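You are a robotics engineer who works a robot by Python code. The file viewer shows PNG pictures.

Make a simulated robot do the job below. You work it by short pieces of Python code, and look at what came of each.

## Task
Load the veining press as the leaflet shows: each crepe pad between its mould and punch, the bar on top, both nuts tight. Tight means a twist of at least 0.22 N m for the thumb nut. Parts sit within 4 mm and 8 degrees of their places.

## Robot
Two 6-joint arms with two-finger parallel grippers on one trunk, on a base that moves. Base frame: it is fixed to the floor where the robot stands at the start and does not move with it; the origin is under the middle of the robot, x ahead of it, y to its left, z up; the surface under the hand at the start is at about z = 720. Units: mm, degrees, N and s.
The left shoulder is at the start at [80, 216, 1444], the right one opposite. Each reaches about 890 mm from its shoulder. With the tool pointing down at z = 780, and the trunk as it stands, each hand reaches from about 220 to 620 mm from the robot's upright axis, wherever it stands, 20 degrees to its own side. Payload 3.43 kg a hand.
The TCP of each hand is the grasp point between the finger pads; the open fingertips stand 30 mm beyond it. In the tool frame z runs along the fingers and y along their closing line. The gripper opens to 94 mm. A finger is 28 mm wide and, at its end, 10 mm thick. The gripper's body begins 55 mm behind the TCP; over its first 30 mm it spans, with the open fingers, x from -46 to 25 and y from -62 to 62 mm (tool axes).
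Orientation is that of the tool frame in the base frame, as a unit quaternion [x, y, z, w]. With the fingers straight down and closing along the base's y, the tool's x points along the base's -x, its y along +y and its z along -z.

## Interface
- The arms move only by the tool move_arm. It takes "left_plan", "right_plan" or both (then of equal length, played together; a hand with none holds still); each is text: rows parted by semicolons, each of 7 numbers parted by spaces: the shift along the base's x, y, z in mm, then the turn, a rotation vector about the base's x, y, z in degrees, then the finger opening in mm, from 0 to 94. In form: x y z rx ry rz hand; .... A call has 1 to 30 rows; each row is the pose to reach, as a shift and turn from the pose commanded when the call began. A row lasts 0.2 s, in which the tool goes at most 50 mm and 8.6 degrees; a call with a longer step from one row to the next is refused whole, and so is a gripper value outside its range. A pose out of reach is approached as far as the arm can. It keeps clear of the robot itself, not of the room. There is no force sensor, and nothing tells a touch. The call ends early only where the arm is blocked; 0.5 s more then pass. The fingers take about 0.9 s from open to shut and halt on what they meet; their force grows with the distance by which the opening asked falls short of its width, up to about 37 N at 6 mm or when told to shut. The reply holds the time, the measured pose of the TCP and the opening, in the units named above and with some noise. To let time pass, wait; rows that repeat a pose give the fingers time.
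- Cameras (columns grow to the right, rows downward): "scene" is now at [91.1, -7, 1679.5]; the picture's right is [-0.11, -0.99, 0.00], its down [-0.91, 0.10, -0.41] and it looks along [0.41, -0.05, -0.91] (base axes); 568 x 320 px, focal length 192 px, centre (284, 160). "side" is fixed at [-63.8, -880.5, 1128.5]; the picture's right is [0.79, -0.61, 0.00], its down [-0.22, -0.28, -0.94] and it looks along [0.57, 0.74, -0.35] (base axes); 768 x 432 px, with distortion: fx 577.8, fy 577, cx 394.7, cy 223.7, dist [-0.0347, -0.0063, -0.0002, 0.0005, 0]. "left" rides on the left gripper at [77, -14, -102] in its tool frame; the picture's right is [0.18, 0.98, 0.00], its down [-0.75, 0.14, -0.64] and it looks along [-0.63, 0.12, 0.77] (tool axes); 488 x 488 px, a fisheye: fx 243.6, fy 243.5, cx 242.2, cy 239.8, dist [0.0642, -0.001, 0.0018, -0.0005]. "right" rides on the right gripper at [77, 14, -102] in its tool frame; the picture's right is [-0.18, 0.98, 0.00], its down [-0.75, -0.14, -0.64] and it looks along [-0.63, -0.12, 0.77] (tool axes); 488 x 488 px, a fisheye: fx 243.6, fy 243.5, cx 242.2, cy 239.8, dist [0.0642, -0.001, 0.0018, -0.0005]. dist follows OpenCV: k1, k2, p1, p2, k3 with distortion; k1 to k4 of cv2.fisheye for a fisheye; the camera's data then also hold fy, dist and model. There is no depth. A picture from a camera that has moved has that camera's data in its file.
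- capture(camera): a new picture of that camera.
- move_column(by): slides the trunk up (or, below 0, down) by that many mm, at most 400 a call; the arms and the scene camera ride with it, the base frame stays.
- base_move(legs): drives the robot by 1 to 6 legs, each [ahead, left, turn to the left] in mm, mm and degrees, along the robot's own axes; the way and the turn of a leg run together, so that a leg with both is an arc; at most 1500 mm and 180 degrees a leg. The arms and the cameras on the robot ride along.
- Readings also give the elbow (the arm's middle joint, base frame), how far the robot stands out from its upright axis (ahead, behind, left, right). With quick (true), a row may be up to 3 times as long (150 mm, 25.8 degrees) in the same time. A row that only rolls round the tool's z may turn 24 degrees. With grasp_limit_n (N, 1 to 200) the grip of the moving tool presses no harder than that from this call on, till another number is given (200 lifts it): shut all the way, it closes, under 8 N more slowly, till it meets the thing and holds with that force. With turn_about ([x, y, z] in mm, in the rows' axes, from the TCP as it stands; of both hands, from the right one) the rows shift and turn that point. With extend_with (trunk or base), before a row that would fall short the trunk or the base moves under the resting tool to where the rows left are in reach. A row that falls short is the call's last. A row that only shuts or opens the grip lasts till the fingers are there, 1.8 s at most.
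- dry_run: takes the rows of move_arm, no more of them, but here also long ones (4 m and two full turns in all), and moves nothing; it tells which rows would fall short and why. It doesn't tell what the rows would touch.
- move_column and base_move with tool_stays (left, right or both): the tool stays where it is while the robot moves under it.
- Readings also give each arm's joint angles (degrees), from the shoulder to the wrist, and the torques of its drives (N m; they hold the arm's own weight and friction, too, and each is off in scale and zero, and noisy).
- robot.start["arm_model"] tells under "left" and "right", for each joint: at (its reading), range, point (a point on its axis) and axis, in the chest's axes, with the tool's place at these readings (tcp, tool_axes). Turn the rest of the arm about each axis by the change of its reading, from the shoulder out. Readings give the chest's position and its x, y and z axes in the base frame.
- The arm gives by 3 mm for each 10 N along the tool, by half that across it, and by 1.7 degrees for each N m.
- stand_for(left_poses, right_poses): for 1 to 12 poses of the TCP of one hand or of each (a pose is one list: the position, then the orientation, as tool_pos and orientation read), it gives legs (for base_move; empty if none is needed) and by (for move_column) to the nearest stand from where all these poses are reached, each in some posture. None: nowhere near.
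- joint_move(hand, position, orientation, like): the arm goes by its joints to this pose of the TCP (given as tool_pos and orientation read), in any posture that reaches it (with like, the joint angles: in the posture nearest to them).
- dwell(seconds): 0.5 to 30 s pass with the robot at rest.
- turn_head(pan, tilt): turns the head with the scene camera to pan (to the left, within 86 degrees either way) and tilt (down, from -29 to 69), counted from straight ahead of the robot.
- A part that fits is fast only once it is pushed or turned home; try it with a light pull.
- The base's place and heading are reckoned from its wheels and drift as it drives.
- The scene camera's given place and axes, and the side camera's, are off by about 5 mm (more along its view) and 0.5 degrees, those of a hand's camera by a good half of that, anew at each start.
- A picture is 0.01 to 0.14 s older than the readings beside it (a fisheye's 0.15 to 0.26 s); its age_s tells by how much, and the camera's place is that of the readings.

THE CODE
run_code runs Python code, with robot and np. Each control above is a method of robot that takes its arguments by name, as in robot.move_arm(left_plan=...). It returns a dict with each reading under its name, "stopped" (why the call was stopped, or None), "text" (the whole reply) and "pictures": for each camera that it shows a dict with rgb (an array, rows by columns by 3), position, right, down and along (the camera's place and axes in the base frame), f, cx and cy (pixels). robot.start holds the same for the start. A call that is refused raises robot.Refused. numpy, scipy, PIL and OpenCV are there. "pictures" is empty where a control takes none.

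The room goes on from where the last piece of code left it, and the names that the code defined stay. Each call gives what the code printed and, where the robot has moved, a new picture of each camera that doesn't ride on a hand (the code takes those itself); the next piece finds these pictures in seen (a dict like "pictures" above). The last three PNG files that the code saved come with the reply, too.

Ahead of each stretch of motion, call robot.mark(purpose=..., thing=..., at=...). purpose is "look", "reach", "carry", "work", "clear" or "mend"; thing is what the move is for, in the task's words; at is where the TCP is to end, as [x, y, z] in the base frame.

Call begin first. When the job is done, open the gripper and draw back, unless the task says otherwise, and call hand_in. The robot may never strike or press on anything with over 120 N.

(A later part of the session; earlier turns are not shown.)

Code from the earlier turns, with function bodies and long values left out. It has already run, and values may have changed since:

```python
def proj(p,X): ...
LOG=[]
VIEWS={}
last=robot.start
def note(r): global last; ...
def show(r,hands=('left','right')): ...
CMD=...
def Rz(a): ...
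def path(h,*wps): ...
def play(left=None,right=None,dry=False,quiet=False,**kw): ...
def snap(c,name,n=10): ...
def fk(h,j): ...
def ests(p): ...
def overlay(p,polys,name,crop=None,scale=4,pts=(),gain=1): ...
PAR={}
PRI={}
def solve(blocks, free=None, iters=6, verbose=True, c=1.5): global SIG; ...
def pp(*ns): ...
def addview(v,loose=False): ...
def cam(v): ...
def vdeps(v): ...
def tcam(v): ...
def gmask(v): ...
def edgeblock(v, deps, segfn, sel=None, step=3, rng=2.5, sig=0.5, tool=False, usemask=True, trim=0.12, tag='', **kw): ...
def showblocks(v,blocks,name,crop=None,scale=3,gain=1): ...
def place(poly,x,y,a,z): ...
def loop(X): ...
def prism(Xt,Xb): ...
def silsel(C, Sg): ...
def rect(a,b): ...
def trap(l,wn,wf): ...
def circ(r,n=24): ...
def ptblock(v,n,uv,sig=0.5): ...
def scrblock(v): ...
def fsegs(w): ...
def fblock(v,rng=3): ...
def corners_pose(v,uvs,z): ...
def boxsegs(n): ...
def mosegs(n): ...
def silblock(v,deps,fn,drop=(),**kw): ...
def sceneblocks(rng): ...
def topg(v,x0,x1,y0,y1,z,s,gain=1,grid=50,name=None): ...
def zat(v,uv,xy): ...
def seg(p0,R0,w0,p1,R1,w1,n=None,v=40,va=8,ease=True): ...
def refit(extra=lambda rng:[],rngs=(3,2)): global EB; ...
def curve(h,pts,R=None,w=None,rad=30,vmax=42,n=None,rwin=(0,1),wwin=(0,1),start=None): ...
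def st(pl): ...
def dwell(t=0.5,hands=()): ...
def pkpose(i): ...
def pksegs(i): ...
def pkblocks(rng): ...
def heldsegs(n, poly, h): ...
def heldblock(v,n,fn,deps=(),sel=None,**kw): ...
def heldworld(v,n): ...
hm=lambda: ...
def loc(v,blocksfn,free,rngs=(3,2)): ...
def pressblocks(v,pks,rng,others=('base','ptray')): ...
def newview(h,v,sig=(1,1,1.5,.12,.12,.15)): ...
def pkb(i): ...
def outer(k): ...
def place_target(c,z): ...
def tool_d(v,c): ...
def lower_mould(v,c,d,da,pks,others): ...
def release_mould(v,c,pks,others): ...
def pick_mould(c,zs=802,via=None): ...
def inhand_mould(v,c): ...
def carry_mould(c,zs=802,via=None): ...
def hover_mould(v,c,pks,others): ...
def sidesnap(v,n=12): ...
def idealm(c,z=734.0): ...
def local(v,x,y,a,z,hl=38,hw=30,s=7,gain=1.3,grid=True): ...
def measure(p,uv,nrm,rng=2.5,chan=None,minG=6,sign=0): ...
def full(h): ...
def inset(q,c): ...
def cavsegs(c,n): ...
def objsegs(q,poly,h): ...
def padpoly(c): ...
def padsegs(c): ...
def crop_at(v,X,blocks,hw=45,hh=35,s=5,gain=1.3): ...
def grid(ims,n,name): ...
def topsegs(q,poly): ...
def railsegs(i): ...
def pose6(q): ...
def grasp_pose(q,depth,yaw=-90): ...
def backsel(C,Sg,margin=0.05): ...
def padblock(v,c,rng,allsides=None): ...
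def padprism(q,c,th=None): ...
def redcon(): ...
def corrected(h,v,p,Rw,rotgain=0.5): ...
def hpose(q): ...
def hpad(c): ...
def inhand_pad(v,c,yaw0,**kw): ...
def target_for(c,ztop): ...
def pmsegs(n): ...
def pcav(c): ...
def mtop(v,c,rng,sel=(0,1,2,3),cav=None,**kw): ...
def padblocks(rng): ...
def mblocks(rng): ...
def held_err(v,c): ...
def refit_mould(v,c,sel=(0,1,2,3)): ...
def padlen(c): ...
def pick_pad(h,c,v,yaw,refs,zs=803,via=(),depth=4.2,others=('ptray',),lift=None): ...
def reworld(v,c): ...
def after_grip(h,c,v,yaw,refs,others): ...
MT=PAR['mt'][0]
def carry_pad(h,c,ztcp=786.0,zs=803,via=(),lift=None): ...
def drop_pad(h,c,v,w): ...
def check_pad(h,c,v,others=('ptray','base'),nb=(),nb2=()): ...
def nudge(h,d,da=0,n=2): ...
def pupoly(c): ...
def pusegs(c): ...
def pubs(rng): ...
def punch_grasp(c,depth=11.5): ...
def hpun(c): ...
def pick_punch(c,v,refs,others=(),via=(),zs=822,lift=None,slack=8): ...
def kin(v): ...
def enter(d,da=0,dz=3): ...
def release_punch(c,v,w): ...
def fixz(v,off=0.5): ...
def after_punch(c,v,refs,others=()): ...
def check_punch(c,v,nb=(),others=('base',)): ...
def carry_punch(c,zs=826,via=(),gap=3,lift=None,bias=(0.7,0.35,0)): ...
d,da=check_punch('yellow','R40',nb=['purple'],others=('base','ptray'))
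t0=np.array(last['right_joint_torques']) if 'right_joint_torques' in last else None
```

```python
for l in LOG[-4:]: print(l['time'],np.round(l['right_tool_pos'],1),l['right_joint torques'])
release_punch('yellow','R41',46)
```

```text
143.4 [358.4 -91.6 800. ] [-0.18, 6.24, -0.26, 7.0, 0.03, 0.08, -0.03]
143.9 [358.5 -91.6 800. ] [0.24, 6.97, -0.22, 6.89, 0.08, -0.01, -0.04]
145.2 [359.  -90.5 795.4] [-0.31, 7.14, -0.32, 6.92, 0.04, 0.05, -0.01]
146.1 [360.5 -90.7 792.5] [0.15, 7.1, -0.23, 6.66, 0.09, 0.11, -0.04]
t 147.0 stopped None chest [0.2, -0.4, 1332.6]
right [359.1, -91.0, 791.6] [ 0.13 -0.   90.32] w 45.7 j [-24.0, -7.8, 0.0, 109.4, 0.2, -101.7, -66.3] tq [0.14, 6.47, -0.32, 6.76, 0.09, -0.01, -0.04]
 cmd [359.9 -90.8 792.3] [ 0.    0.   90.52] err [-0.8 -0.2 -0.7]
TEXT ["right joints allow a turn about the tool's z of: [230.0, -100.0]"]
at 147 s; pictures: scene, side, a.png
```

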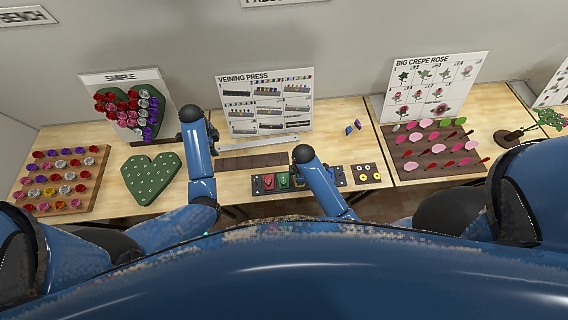

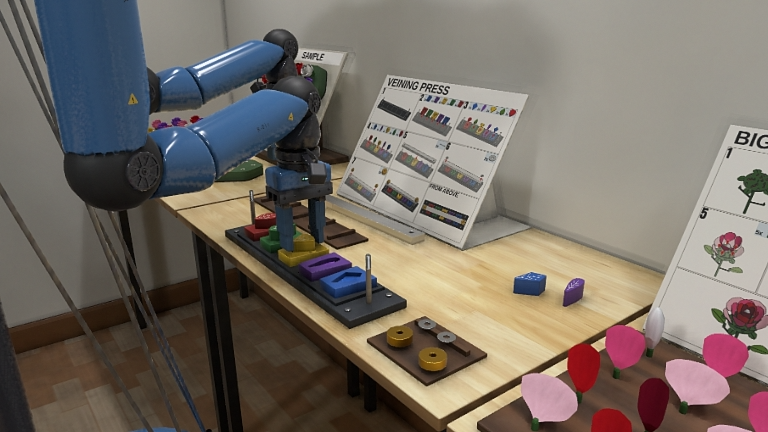

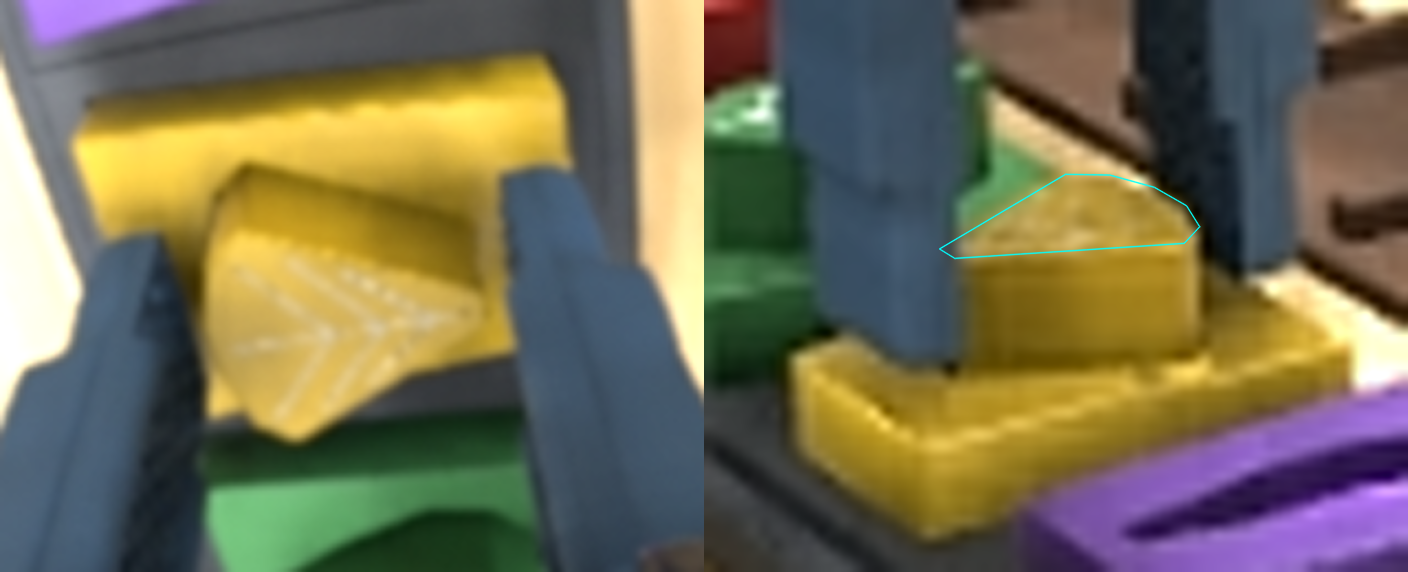

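```python
gp,gR,Ln=punch_grasp('purple');p0=CMD['right']['p'];print(gp,Ln)
pl=curve('right',[[p0[0],p0[1],818],[gp[0]-25,gp[1]+30,818],gp+[0,0,35]],R=gR,w=Ln+8,rad=20,rwin=(0.1,0.8),wwin=(0.15,0.7),vmax=38)
print(len(pl));play(right=pl,dry=True)
print(last['trunk travel left (down, up)'])
```

```text
[ 621.25 -435.76  764.24] 53.83338999893456
15
every row is in reach
[-665.0, 175.0]
at 147 s; pictures: scene, side
```

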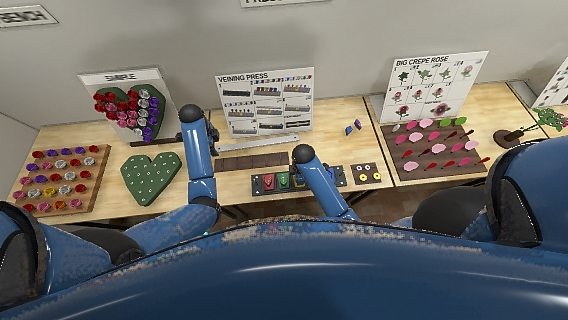

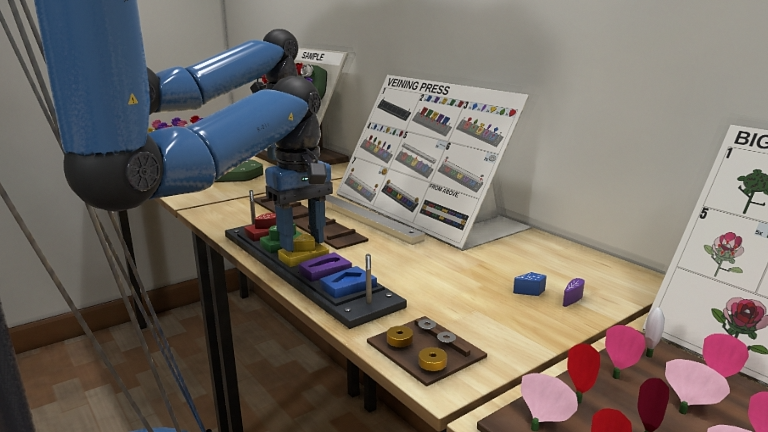

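```python
DZT=0.0
def newview(h,v,sig=(1,1,1.5,.12,.12,.15)):
    p=snap(h,v);addview(v);VIEWS[v]['dzt']=DZT;PRI['v_'+v]=(np.zeros(6),np.array(sig,float));return p
def kin(v):
    p=VIEWS[v];e=ests(p);f=fk(p['cam'],p['joints'])[0]+[0.5,0,1333+p.get('dzt',0)]
    return np.array([e['rd'][0],e['cam'][0],f,p['cp']])
def column(by):
    global DZT
    r=note(robot.move_column(by=by));DZT+=by
    for h in CMD: CMD[h]['p']=CMD[h]['p']+[0,0,by]
    LOG[-1]['cmd']={h:dict(CMD[h]) for h in CMD};show(r,['right','left']);print(r['text'][-300:] if r['stopped'] else '');return r
robot.mark(purpose='reach',thing='purple punch',at=list(gp))
r=play(right=pl+[pl[-1]])
newview('right','R42');sidesnap('DR42')
x,y,a=PAR['pu_purple'];zt=PAR['zt'][0]
P1=[loop(place(pupoly(c),*PAR['pu_'+c],z)) for c in ('purple','blue') for z in (zt,zt+26)]
P1=[s for l in P1 for s in l]
u=np.round(proj(cam('DR42'),[x,y,750])).astype(int)
grid([overlay(cam('R42'),P1,None,(150,110,340,300),3.7,gain=1.2),overlay(cam('DR42'),P1,None,(u[0]-60,u[1]-60,u[0]+40,u[1]+40),7,gain=1.2)],2,'a.png')
```

```text
t 150.4 stopped None chest [0.2, -0.4, 1332.6]
right [621.7, -434.6, 799.8] [ -0.     0.13 102.09] w 61.7 j [22.1, 43.8, 0.0, 36.0, -0.1, -80.0, -124.2] tq [-0.22, 20.45, -0.25, 6.7, 0.02, -0.05, 0.0]
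 cmd [ 621.2 -435.8  799.2] [  0.     0.   101.96] err [0.5 1.2 0.6]
TEXT ["right joints allow a turn about the tool's z of: [290.0, -40.0]"]
Traceback (most recent call last):
  File "code88", line 19, in <module>
    grid([overlay(cam('R42'),P1,None,(150,110,340,300),3.7,gain=1.2),overlay(cam('DR42'),P1,None,(u[0]-60,u[1]-60,u[0]+40,u[1]+40),7,gain=1.2)],2,'a.png')
    ~~~~^^^^^^^^^^^^^^^^^^^^^^^^^^^^^^^^^^^^^^^^^^^^^^^^^^^^^^^^^^^^^^^^^^^^^^^^^^^^^^^^^^^^^^^^^^^^^^^^^^^^^^^^^^^^^^^^^^^^^^^^^^^^^^^^^^^^^^^^^^^^^^^^^^
  File "code39", line 21, in grid
    Image.fromarray(np.concatenate([np.concatenate(ims[i:i+n],1) for i in range(0,len(ims),n)])).save(name)
                                    ~~~~~~~~~~~~~~^^^^^^^^^^^^^^
ValueError: all the input array dimensions except for the concatenation axis must match exactly, but along dimension 0, the array at index 0 has size 703 and the array at index 1 has size 700
at 150 s; pictures: scene, side
```

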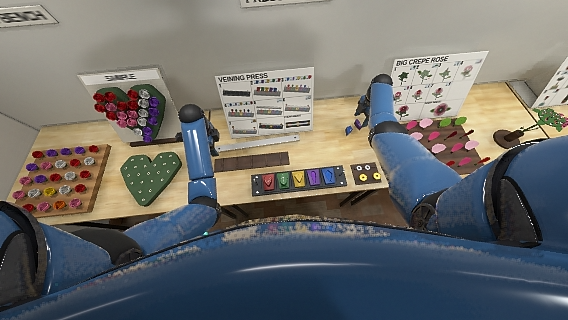

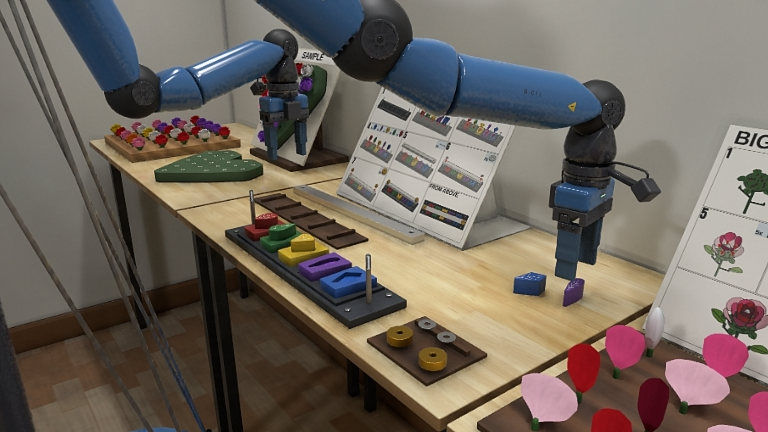

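```python
grid([overlay(cam('R42'),P1,None,(140,100,340,300),3.5,gain=1.2),overlay(cam('DR42'),P1,None,(u[0]-60,u[1]-60,u[0]+40,u[1]+40),7,gain=1.2)],2,'a.png');print(kin('R42'))
```

```text
[[ 621.7  -434.6   799.8 ]
 [ 620.07 -435.52  799.39]
 [ 620.17 -435.17  799.69]
 [ 621.25 -435.76  799.24]]
at 150 s; pictures: a.png
```

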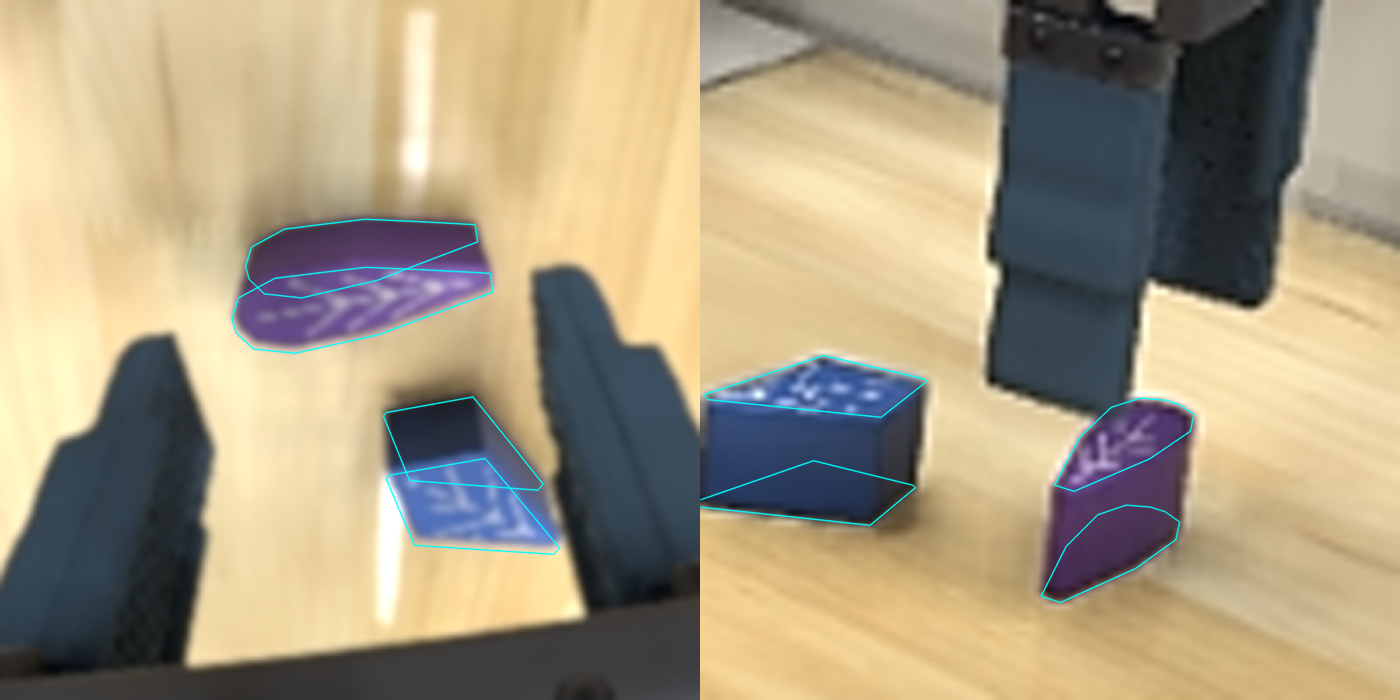

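```python
r=column(-35)
print(r['chest position'])
```

```text
t 151.5 stopped None chest [0.9, 0.2, 1298.2]
right [620.7, -434.9, 766.0] [ -0.     0.13 102.09] w 61.7 j [22.0, 43.8, 0.0, 36.1, -0.1, -80.0, -124.2] tq [0.12, 21.21, -0.23, 6.18, 0.08, 0.1, -0.03]
left [519.7, 262.7, 813.6] [  0.38   0.   -88.05] w 61.3 j [6.1, 14.9, 0.0, 92.8, -0.1, -107.4, -94.3] tq [1.16, 13.38, 0.44, 5.84, 0.27, 0.11, -0.16]

[0.9, 0.2, 1298.2]
at 152 s; pictures: scene, side
```

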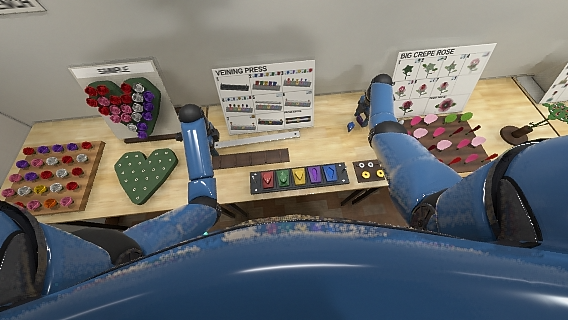

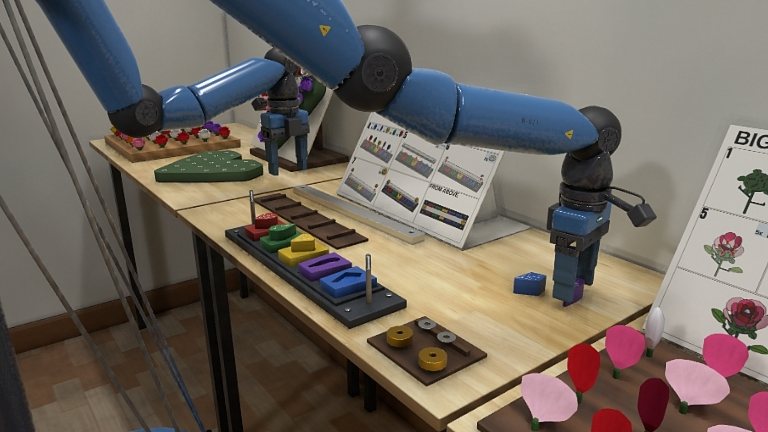

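```python
c=CMD['right']
r=play(right=[(c['p'],c['R'],0)]*3,grasp_limit_n=15)
after_punch('purple','R43',[])
```

```text
t 152.8 stopped None chest [1.4, 0.2, 1298.2]
right [621.2, -435.0, 765.7] [ -0.     0.13 102.09] w 53.6 j [22.0, 43.9, 0.0, 35.9, -0.1, -79.9, -124.2] tq [0.08, 20.22, -0.26, 6.28, 0.1, -0.06, -0.03]
 cmd [ 621.2 -435.8  764.2] [  0.     0.   101.96] err [-0.   0.8  1.5]
TEXT ["right joints allow a turn about the tool's z of: [290.0, -40.0]"]
tcp [ 621.46 -435.17  765.39] expected [ 0.52  0.22 19.66] [ 0.14 -0.05  0.2 ]
h [  0.22  -0.34  19.66 -90.21   0.03   0.02] +- [0.05 0.12 0.02 0.17 0.1  0.09]
at 153 s; pictures: scene, side, c.png
```

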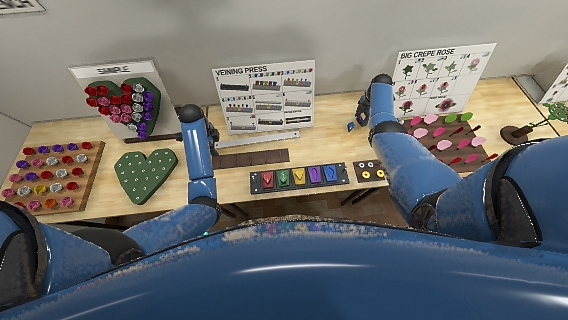

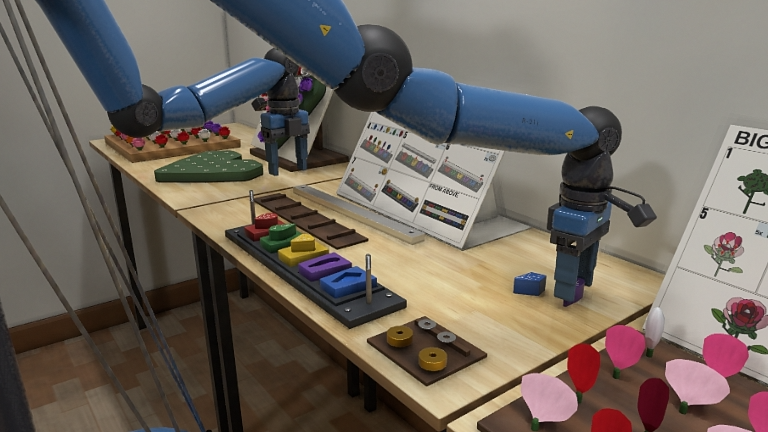

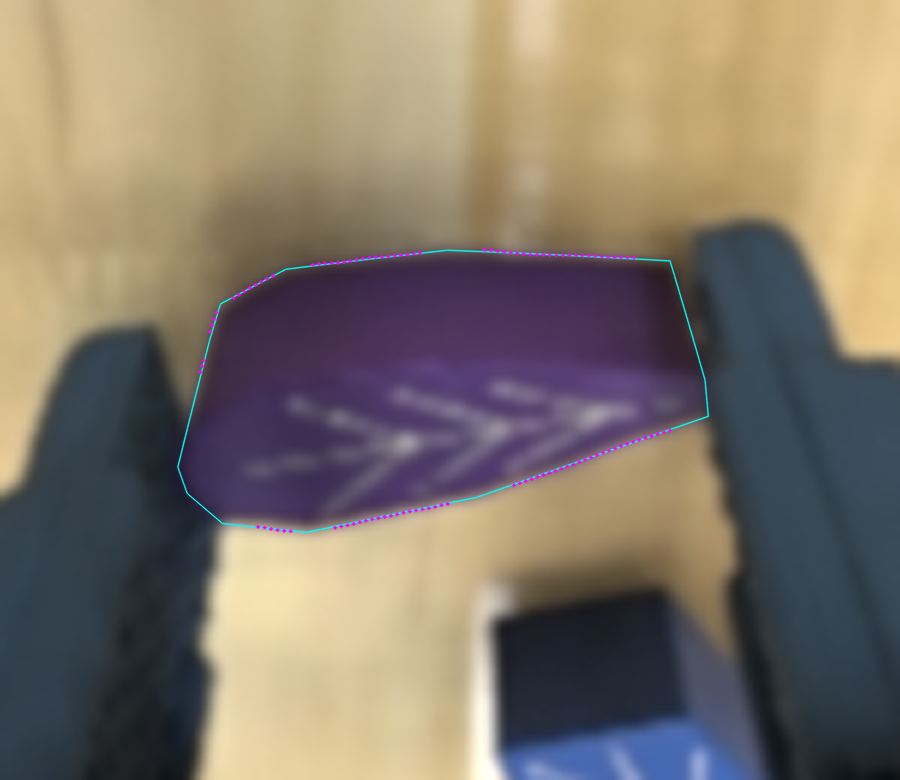

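```python
t,Rw=target_for('purple',MT+3+26)
robot.mark(purpose='carry',thing='purple punch',at=list(t-[0,0,10]))
r=column(35)
p0=CMD['right']['p']
t=t-[0.7,0.35,0]
pl=curve('right',[[p0[0]-22,p0[1]+20,820],[t[0],t[1],820],t+[0,0,2]],R=Rw,rad=20,rwin=(0.1,0.8),vmax=34)+[(t,Rw,0)]
play(right=pl,quiet=True);dwell(0.5,['right']);print('cmd',t)
d,da=check_punch('purple','R44',nb=['blue'],others=('base',))
```

```text
t 153.9 stopped None chest [1.7, 0.0, 1332.3]
right [623.4, -433.7, 799.4] [ -0.     0.13 102.09] w 53.6 j [22.0, 43.9, 0.0, 35.8, -0.1, -79.8, -124.1] tq [0.17, 20.49, -0.2, 6.86, 0.05, -0.07, -0.05]
left [520.7, 262.4, 848.2] [  0.38   0.   -88.05] w 61.3 j [6.1, 14.8, 0.0, 92.9, -0.1, -107.4, -94.3] tq [1.15, 14.11, 0.47, 6.52, 0.23, -0.12, -0.13]

TEXT ["right joints allow a turn about the tool's z of: [250.0, -90.0]"]
t 157.9 stopped None chest [0.7, -0.1, 1332.0]
right [357.6, -155.9, 801.9] [ 0.13  0.38 90.49] w 53.6 j [-11.9, -10.9, 0.0, 114.2, 0.0, -103.5, -78.5] tq [0.05, 5.75, -0.24, 6.82, 0.07, -0.01, -0.04]
cmd [ 359.31 -158.31  801.74]
v_R44 [-0.1   0.6   0.66 -0.19 -0.04 -0.03] +- [0.1  0.05 0.02 0.05 0.06 0.06]
tcp [ 358.65 -156.66  802.36] kin [ 358.47 -156.65  801.86] by map [ 1.42 -1.21 -3.62] (np.float64(-0.29624513286497234), array([-0.3 ,  0.15]))
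pm_purple [ 359.99 -157.8    -0.02  733.8 ] +- [0.12 0.06 0.19 0.  ]
by mould edges [ 1.06 -0.83 -3.62] -0.2260044963829635
h now [  0.48  -0.55  19.66 -90.11   0.03  -0.5 ] was [  0.22  -0.34  19.66 -90.21   0.03   0.02]
at 158 s; pictures: scene, side, b.png, a.png
```

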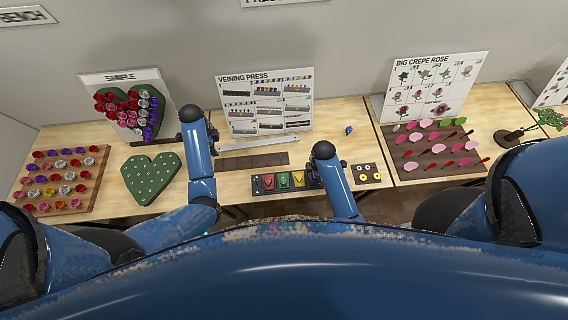

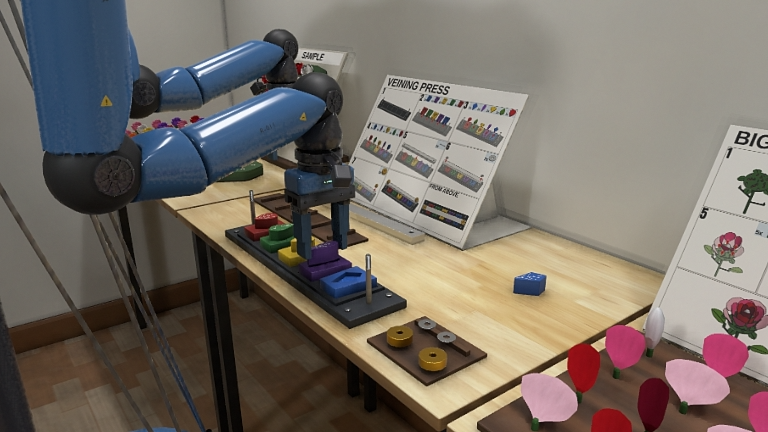

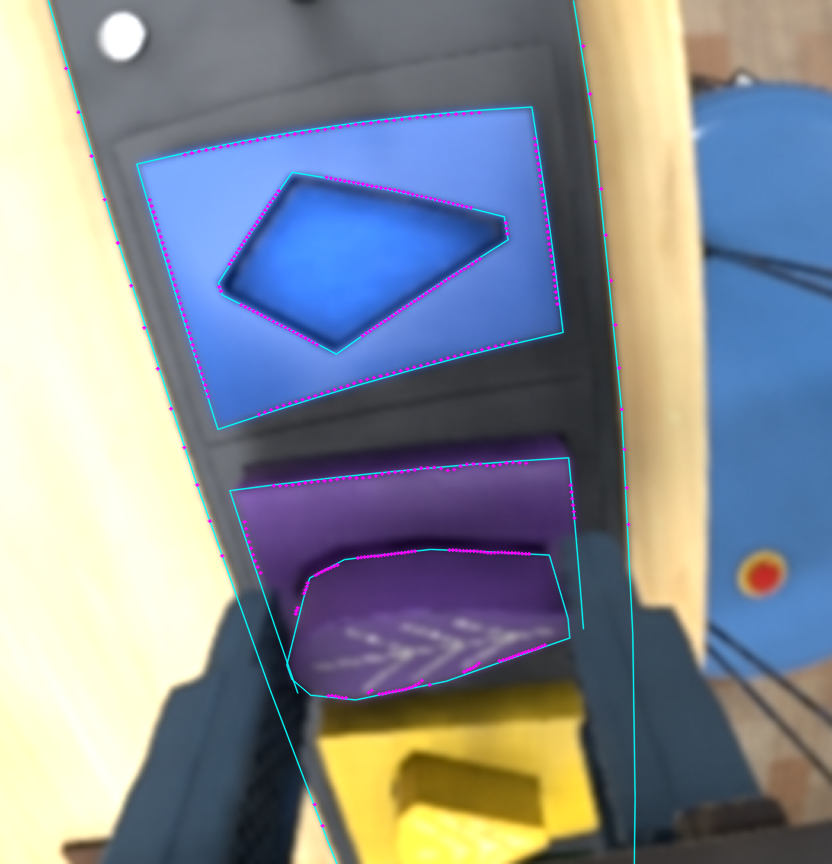

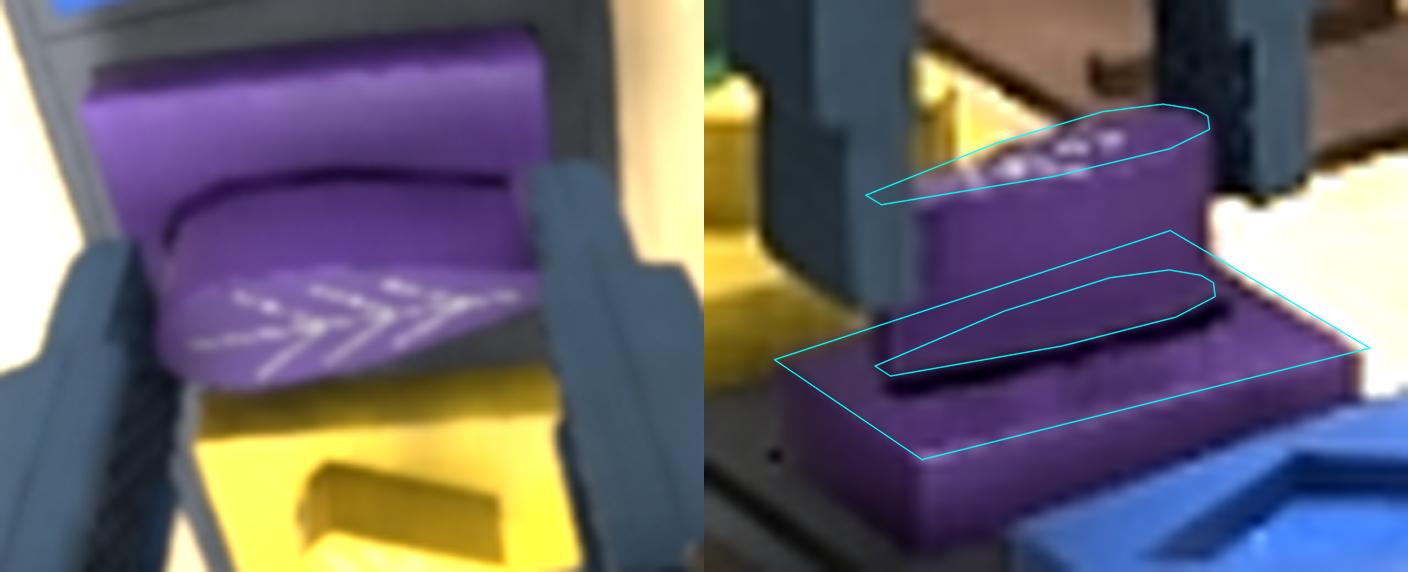

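```python
r=enter([0.8,-0.65,d[2]],dz=2.5)
for l in LOG[-3:]: print(l['time'],np.round(l['right_tool_pos'],1),l['right_joint torques'])
```

```text
t 159.2 stopped None chest [0.7, -0.1, 1332.0]
right [359.3, -157.7, 796.4] [ 0.13  0.38 90.49] w 53.6 j [-11.9, -10.8, 0.0, 113.2, 0.0, -102.5, -78.5] tq [-0.23, 5.37, -0.17, 6.94, 0.05, 0.03, -0.02]
 cmd [ 360.1 -159.   795.6] [ 0.    0.   90.12] err [-0.8  1.3  0.8]
TEXT ["right joints allow a turn about the tool's z of: [250.0, -90.0]"]
157.4 [ 357.4 -155.9  802.2] [0.48, 6.06, -0.29, 6.93, 0.14, 0.06, -0.06]
157.9 [ 357.6 -155.9  801.9] [0.05, 5.75, -0.24, 6.82, 0.07, -0.01, -0.04]
159.2 [ 359.3 -157.7  796.4] [-0.23, 5.37, -0.17, 6.94, 0.05, 0.03, -0.02]
at 159 s; pictures: scene, side
```

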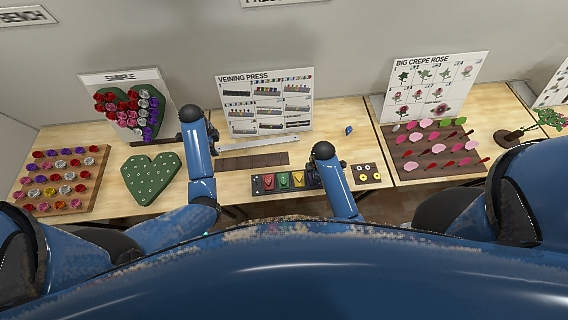

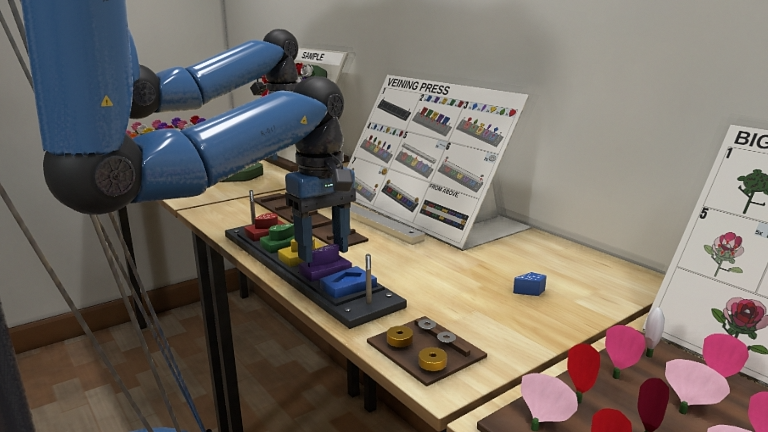

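```python
r=play(right=path('right',dict(p=CMD['right']['p']+[0,0,-4.3],n=3)))
print(r['right_joint torques'])
if r['right_joint torques'][3]>6.0: release_punch('purple','R45',62)
```

```text
t 160.1 stopped None chest [0.5, -0.1, 1332.1]
right [361.4, -158.1, 793.2] [ 0.13  0.38 90.49] w 53.6 j [-11.7, -10.8, 0.0, 112.4, 0.0, -101.8, -78.7] tq [-0.17, 5.86, -0.27, 6.58, 0.0, -0.01, -0.01]
 cmd [ 360.1 -159.   791.3] [ 0.    0.   90.12] err [1.3 0.9 1.9]
TEXT ["right joints allow a turn about the tool's z of: [250.0, -90.0]"]
[-0.17, 5.86, -0.27, 6.58, 0.0, -0.01, -0.01]
t 161.0 stopped None chest [0.6, -0.1, 1332.0]
right [361.5, -158.0, 792.9] [ 0.13  0.13 90.  ] w 61.7 j [-11.7, -10.8, 0.0, 112.3, 0.0, -101.7, -78.2] tq [0.0, 5.74, -0.27, 6.88, 0.07, 0.01, -0.03]
 cmd [ 360.1 -159.   791.3] [ 0.    0.   90.12] err [1.4 1.  1.6]
TEXT ["right joints allow a turn about the tool's z of: [250.0, -90.0]"]
at 161 s; pictures: scene, side, a.png
```

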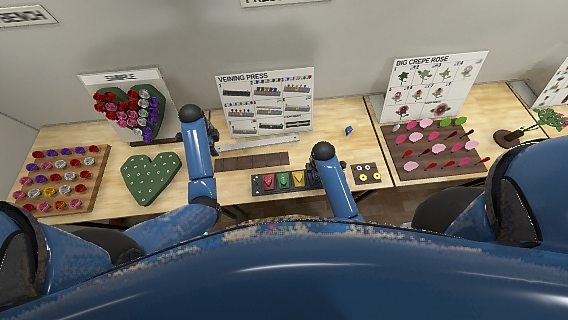

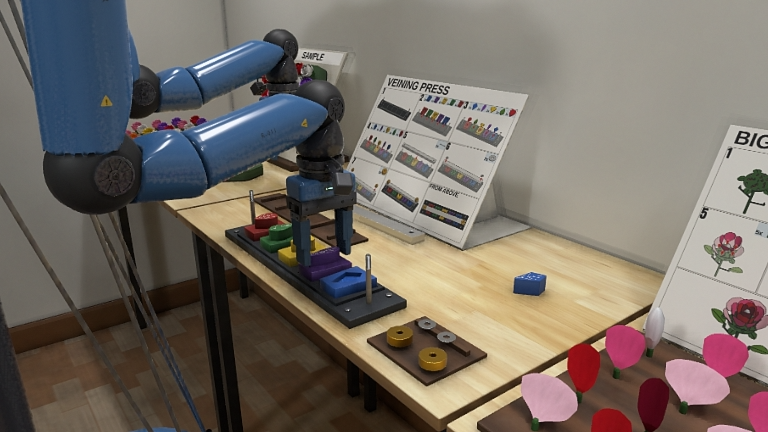

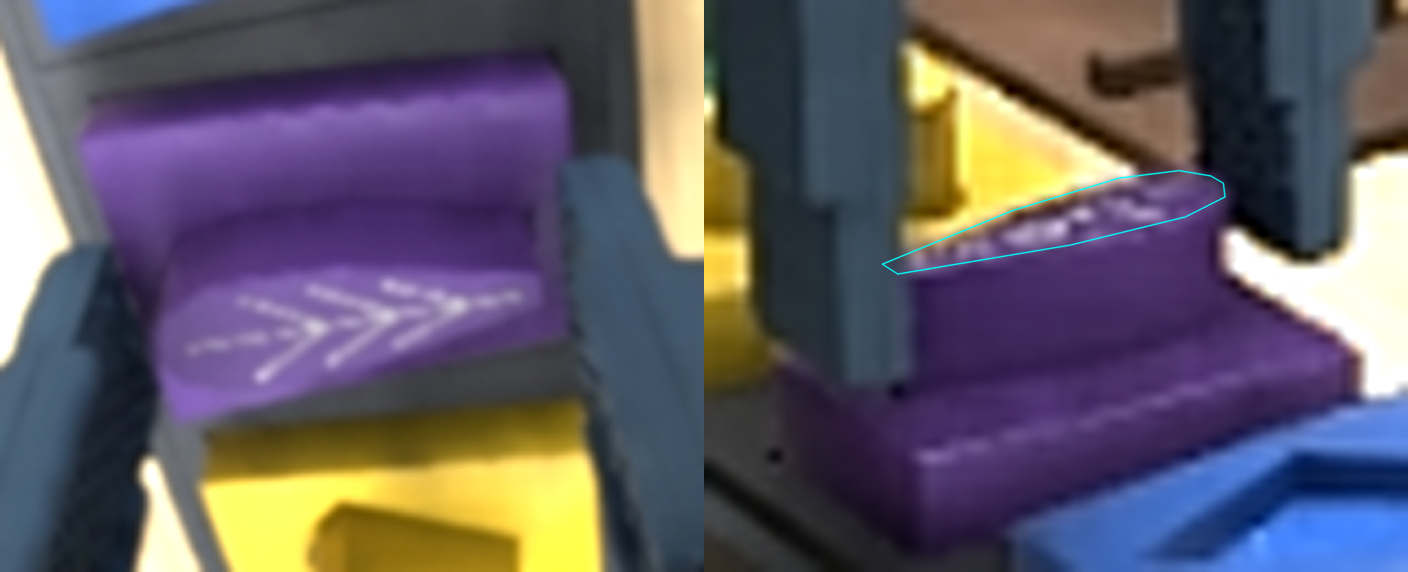

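```python
pick_punch('blue','R46',[],zs=816)
```

```text
t 165.4 stopped None chest [0.5, -0.1, 1332.0]
right [590.8, -379.0, 764.0] [ 0.24  0.   62.36] w 50.9 j [17.8, 32.9, 0.0, 49.2, 0.1, -82.3, -80.2] tq [0.04, 17.92, -0.3, 6.45, 0.08, 0.08, -0.04]
 cmd [ 591.5 -378.6  764.2] [ 0.    0.   62.25] err [-0.7 -0.4 -0.2]
TEXT ["right joints allow a turn about the tool's z of: [250.0, -90.0]"]
length 50.731744102409166
tcp [ 591.25 -378.9   764.11] expected [-0.37 -0.55 18.38] [0.22 0.1  0.14]
h [ -0.8   -0.65  18.37 -89.99   0.04   0.22] +- [0.05 0.08 0.02 0.26 0.1  0.1 ]
at 165 s; pictures: scene, side, c.png
```

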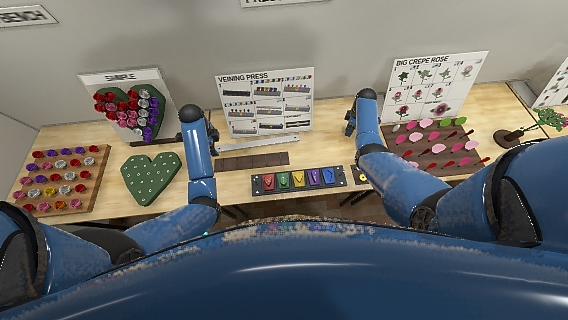

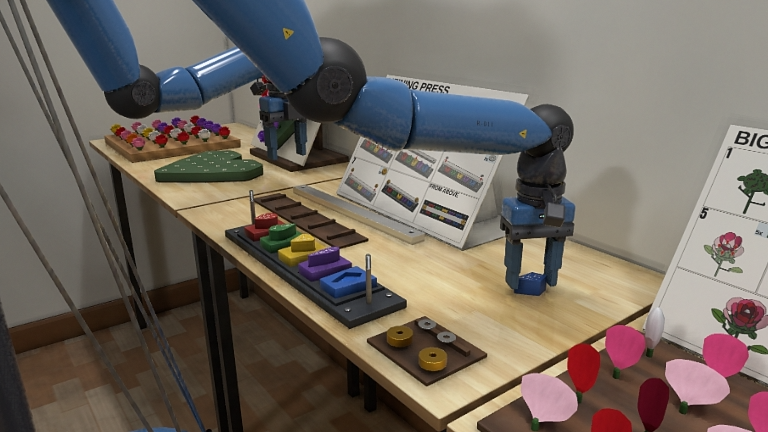

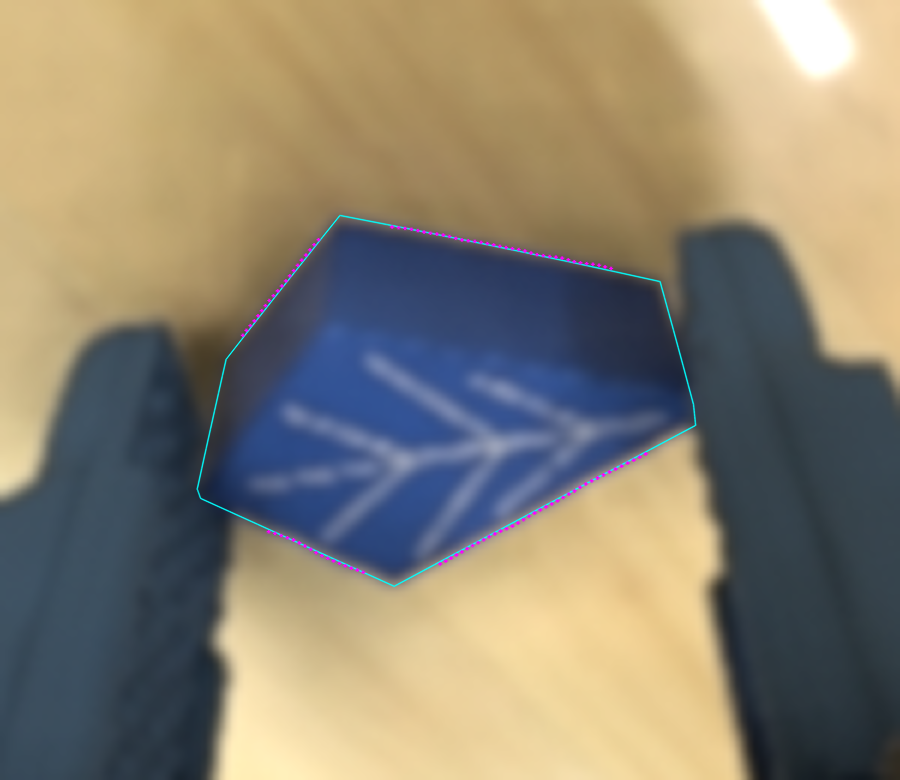

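```python
carry_punch('blue',zs=816,via=[[430,-236,816]],lift=800,bias=(0.2,0.6,0))
d,da=check_punch('blue','R47',nb=[],others=('base','ntray'))
```

```text
TEXT ["right joints allow a turn about the tool's z of: [260.0, -80.0]"]
t 169.2 stopped None chest [0.6, -0.1, 1332.0]
right [357.2, -223.9, 801.7] [-0.   -0.13 90.08] w 50.9 j [1.9, -12.4, 0.0, 115.4, 0.2, -103.1, -92.0] tq [0.17, 5.34, -0.25, 6.97, 0.07, 0.0, -0.02]
cmd [ 357.98 -226.72  800.45]
v_R47 [-1.24  0.53  1.09 -0.03  0.01 -0.05] +- [0.14 0.1  0.02 0.06 0.06 0.06]
tcp [ 356.03 -224.7   801.98] kin [ 356.6  -224.49  801.73] by map [ 2.17 -1.47 -4.53] (np.float64(0.15870124996761945), array([-0.08, -0.01]))
pm_blue [ 358.77 -225.58    0.96  733.8 ] +- [0.11 0.07 0.2  0.  ]
by mould edges [ 2.1  -1.72 -4.53] 0.8619374328174882
h now [ -0.6   -0.69  18.37 -90.07   0.06  -0.13] was [ -0.8   -0.65  18.37 -89.99   0.04   0.22]
at 169 s; pictures: scene, side, b.png, a.png
```

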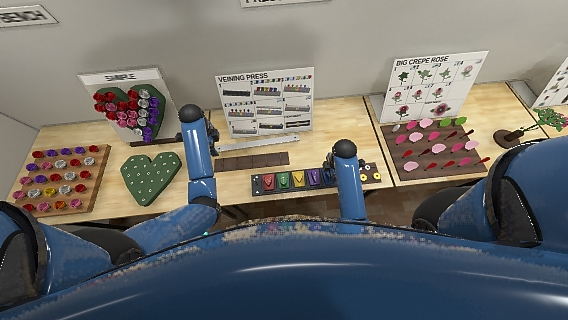

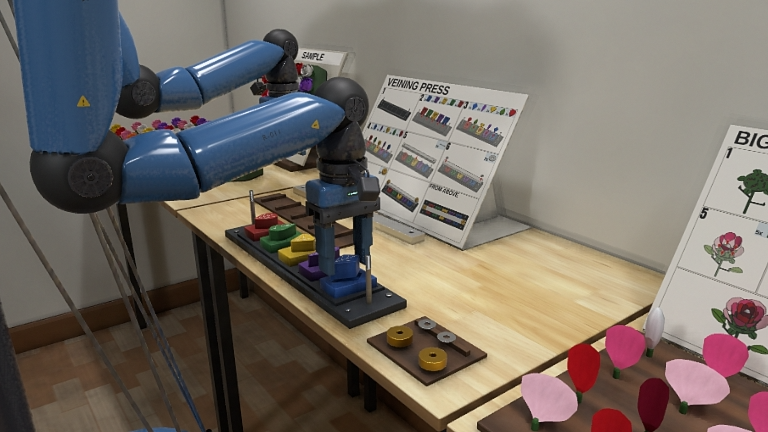

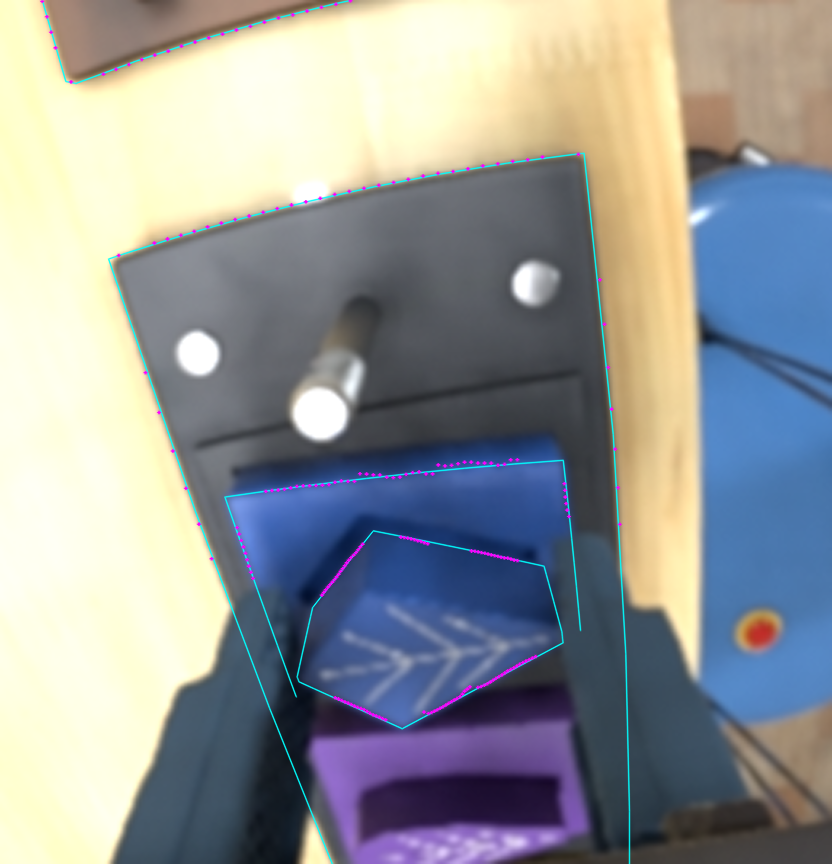

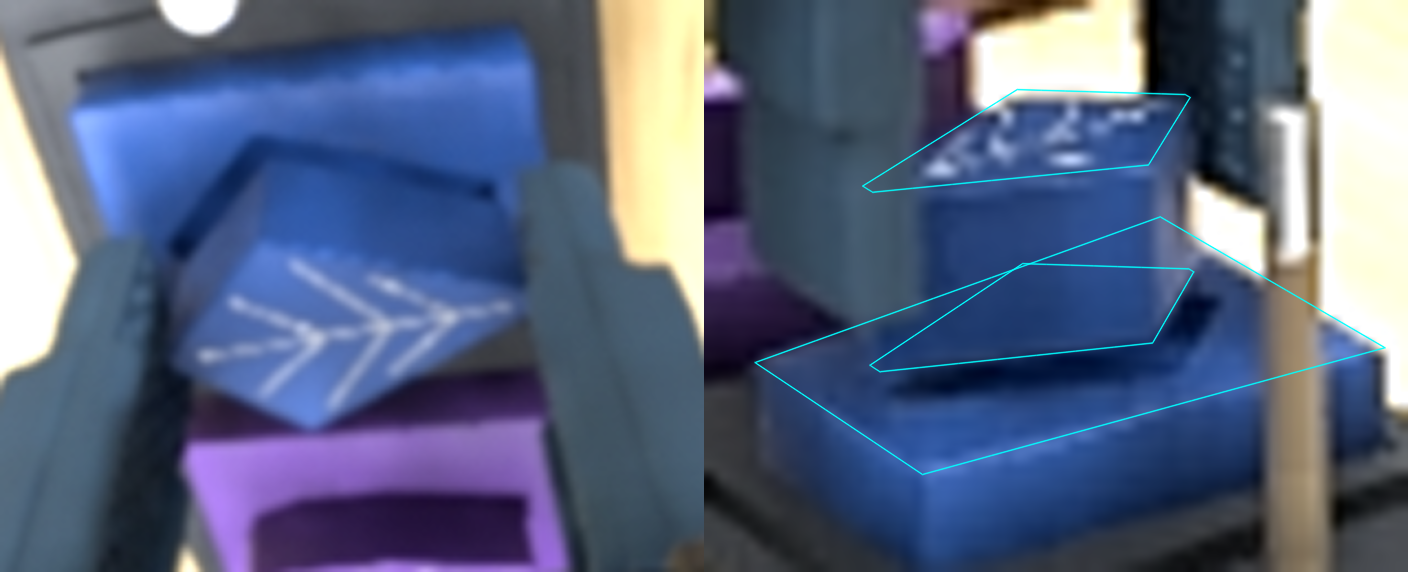

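```python
r=enter([1.3,-0.9,d[2]],dz=2.5)
for l in LOG[-3:]: print(l['time'],np.round(l['right_tool_pos'],1),l['right_joint torques'])
```

```text
t 170.4 stopped None chest [0.7, -0.1, 1332.0]
right [358.6, -227.1, 792.6] [-0.   -0.13 90.08] w 50.9 j [2.5, -12.1, 0.0, 113.7, 0.1, -101.6, -92.6] tq [-0.07, 5.13, -0.2, 7.04, 0.07, 0.06, -0.02]
 cmd [ 359.3 -227.6  793.4] [ 0.    0.   90.25] err [-0.7  0.5 -0.8]
TEXT ["right joints allow a turn about the tool's z of: [260.0, -80.0]"]
168.7 [ 357.2 -223.9  801.8] [0.15, 4.86, -0.33, 6.65, 0.08, 0.1, -0.06]
169.2 [ 357.2 -223.9  801.7] [0.17, 5.34, -0.25, 6.97, 0.07, 0.0, -0.02]
170.4 [ 358.6 -227.1  792.6] [-0.07, 5.13, -0.2, 7.04, 0.07, 0.06, -0.02]
at 170 s; pictures: scene, side
```

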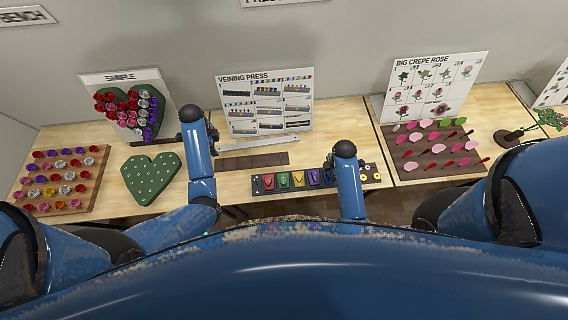

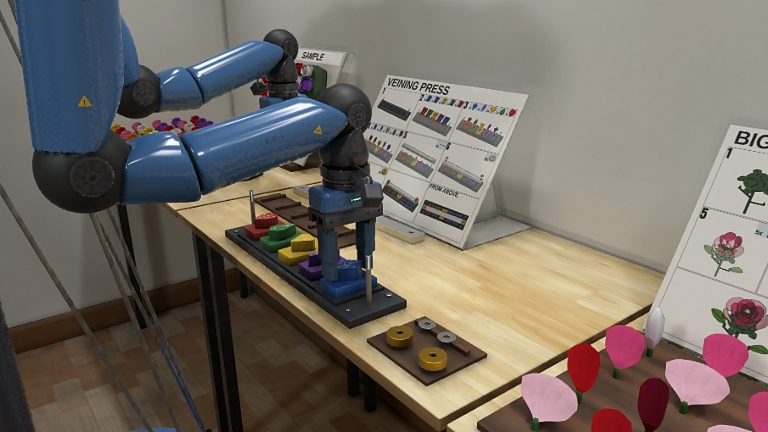

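```python
r=play(right=path('right',dict(p=CMD['right']['p']+[0,0.2,-2.8],n=3)))
print(r['right_joint torques'])
if r['right_joint torques'][3]>5.8: release_punch('blue','R48',59)
```

```text
t 171.3 stopped None chest [0.6, -0.1, 1332.0]
right [359.7, -225.5, 790.4] [-0.   -0.13 90.08] w 50.9 j [2.3, -12.1, 0.0, 113.3, 0.1, -101.2, -92.4] tq [0.07, 5.4, -0.18, 6.88, 0.07, 0.09, -0.03]
 cmd [ 359.3 -227.4  790.6] [ 0.    0.   90.25] err [ 0.4  1.9 -0.2]
TEXT ["right joints allow a turn about the tool's z of: [260.0, -80.0]"]
[0.07, 5.4, -0.18, 6.88, 0.07, 0.09, -0.03]
t 172.5 stopped None chest [0.6, -0.1, 1332.0]
right [360.0, -225.5, 790.9] [-0.   -0.13 90.08] w 58.9 j [2.3, -12.0, 0.0, 113.3, 0.1, -101.3, -92.4] tq [0.24, 5.76, -0.19, 6.67, 0.12, 0.09, -0.06]
 cmd [ 359.3 -227.4  790.6] [ 0.    0.   90.25] err [0.7 1.9 0.3]
TEXT ["right joints allow a turn about the tool's z of: [260.0, -80.0]"]
at 173 s; pictures: scene, side, a.png
```

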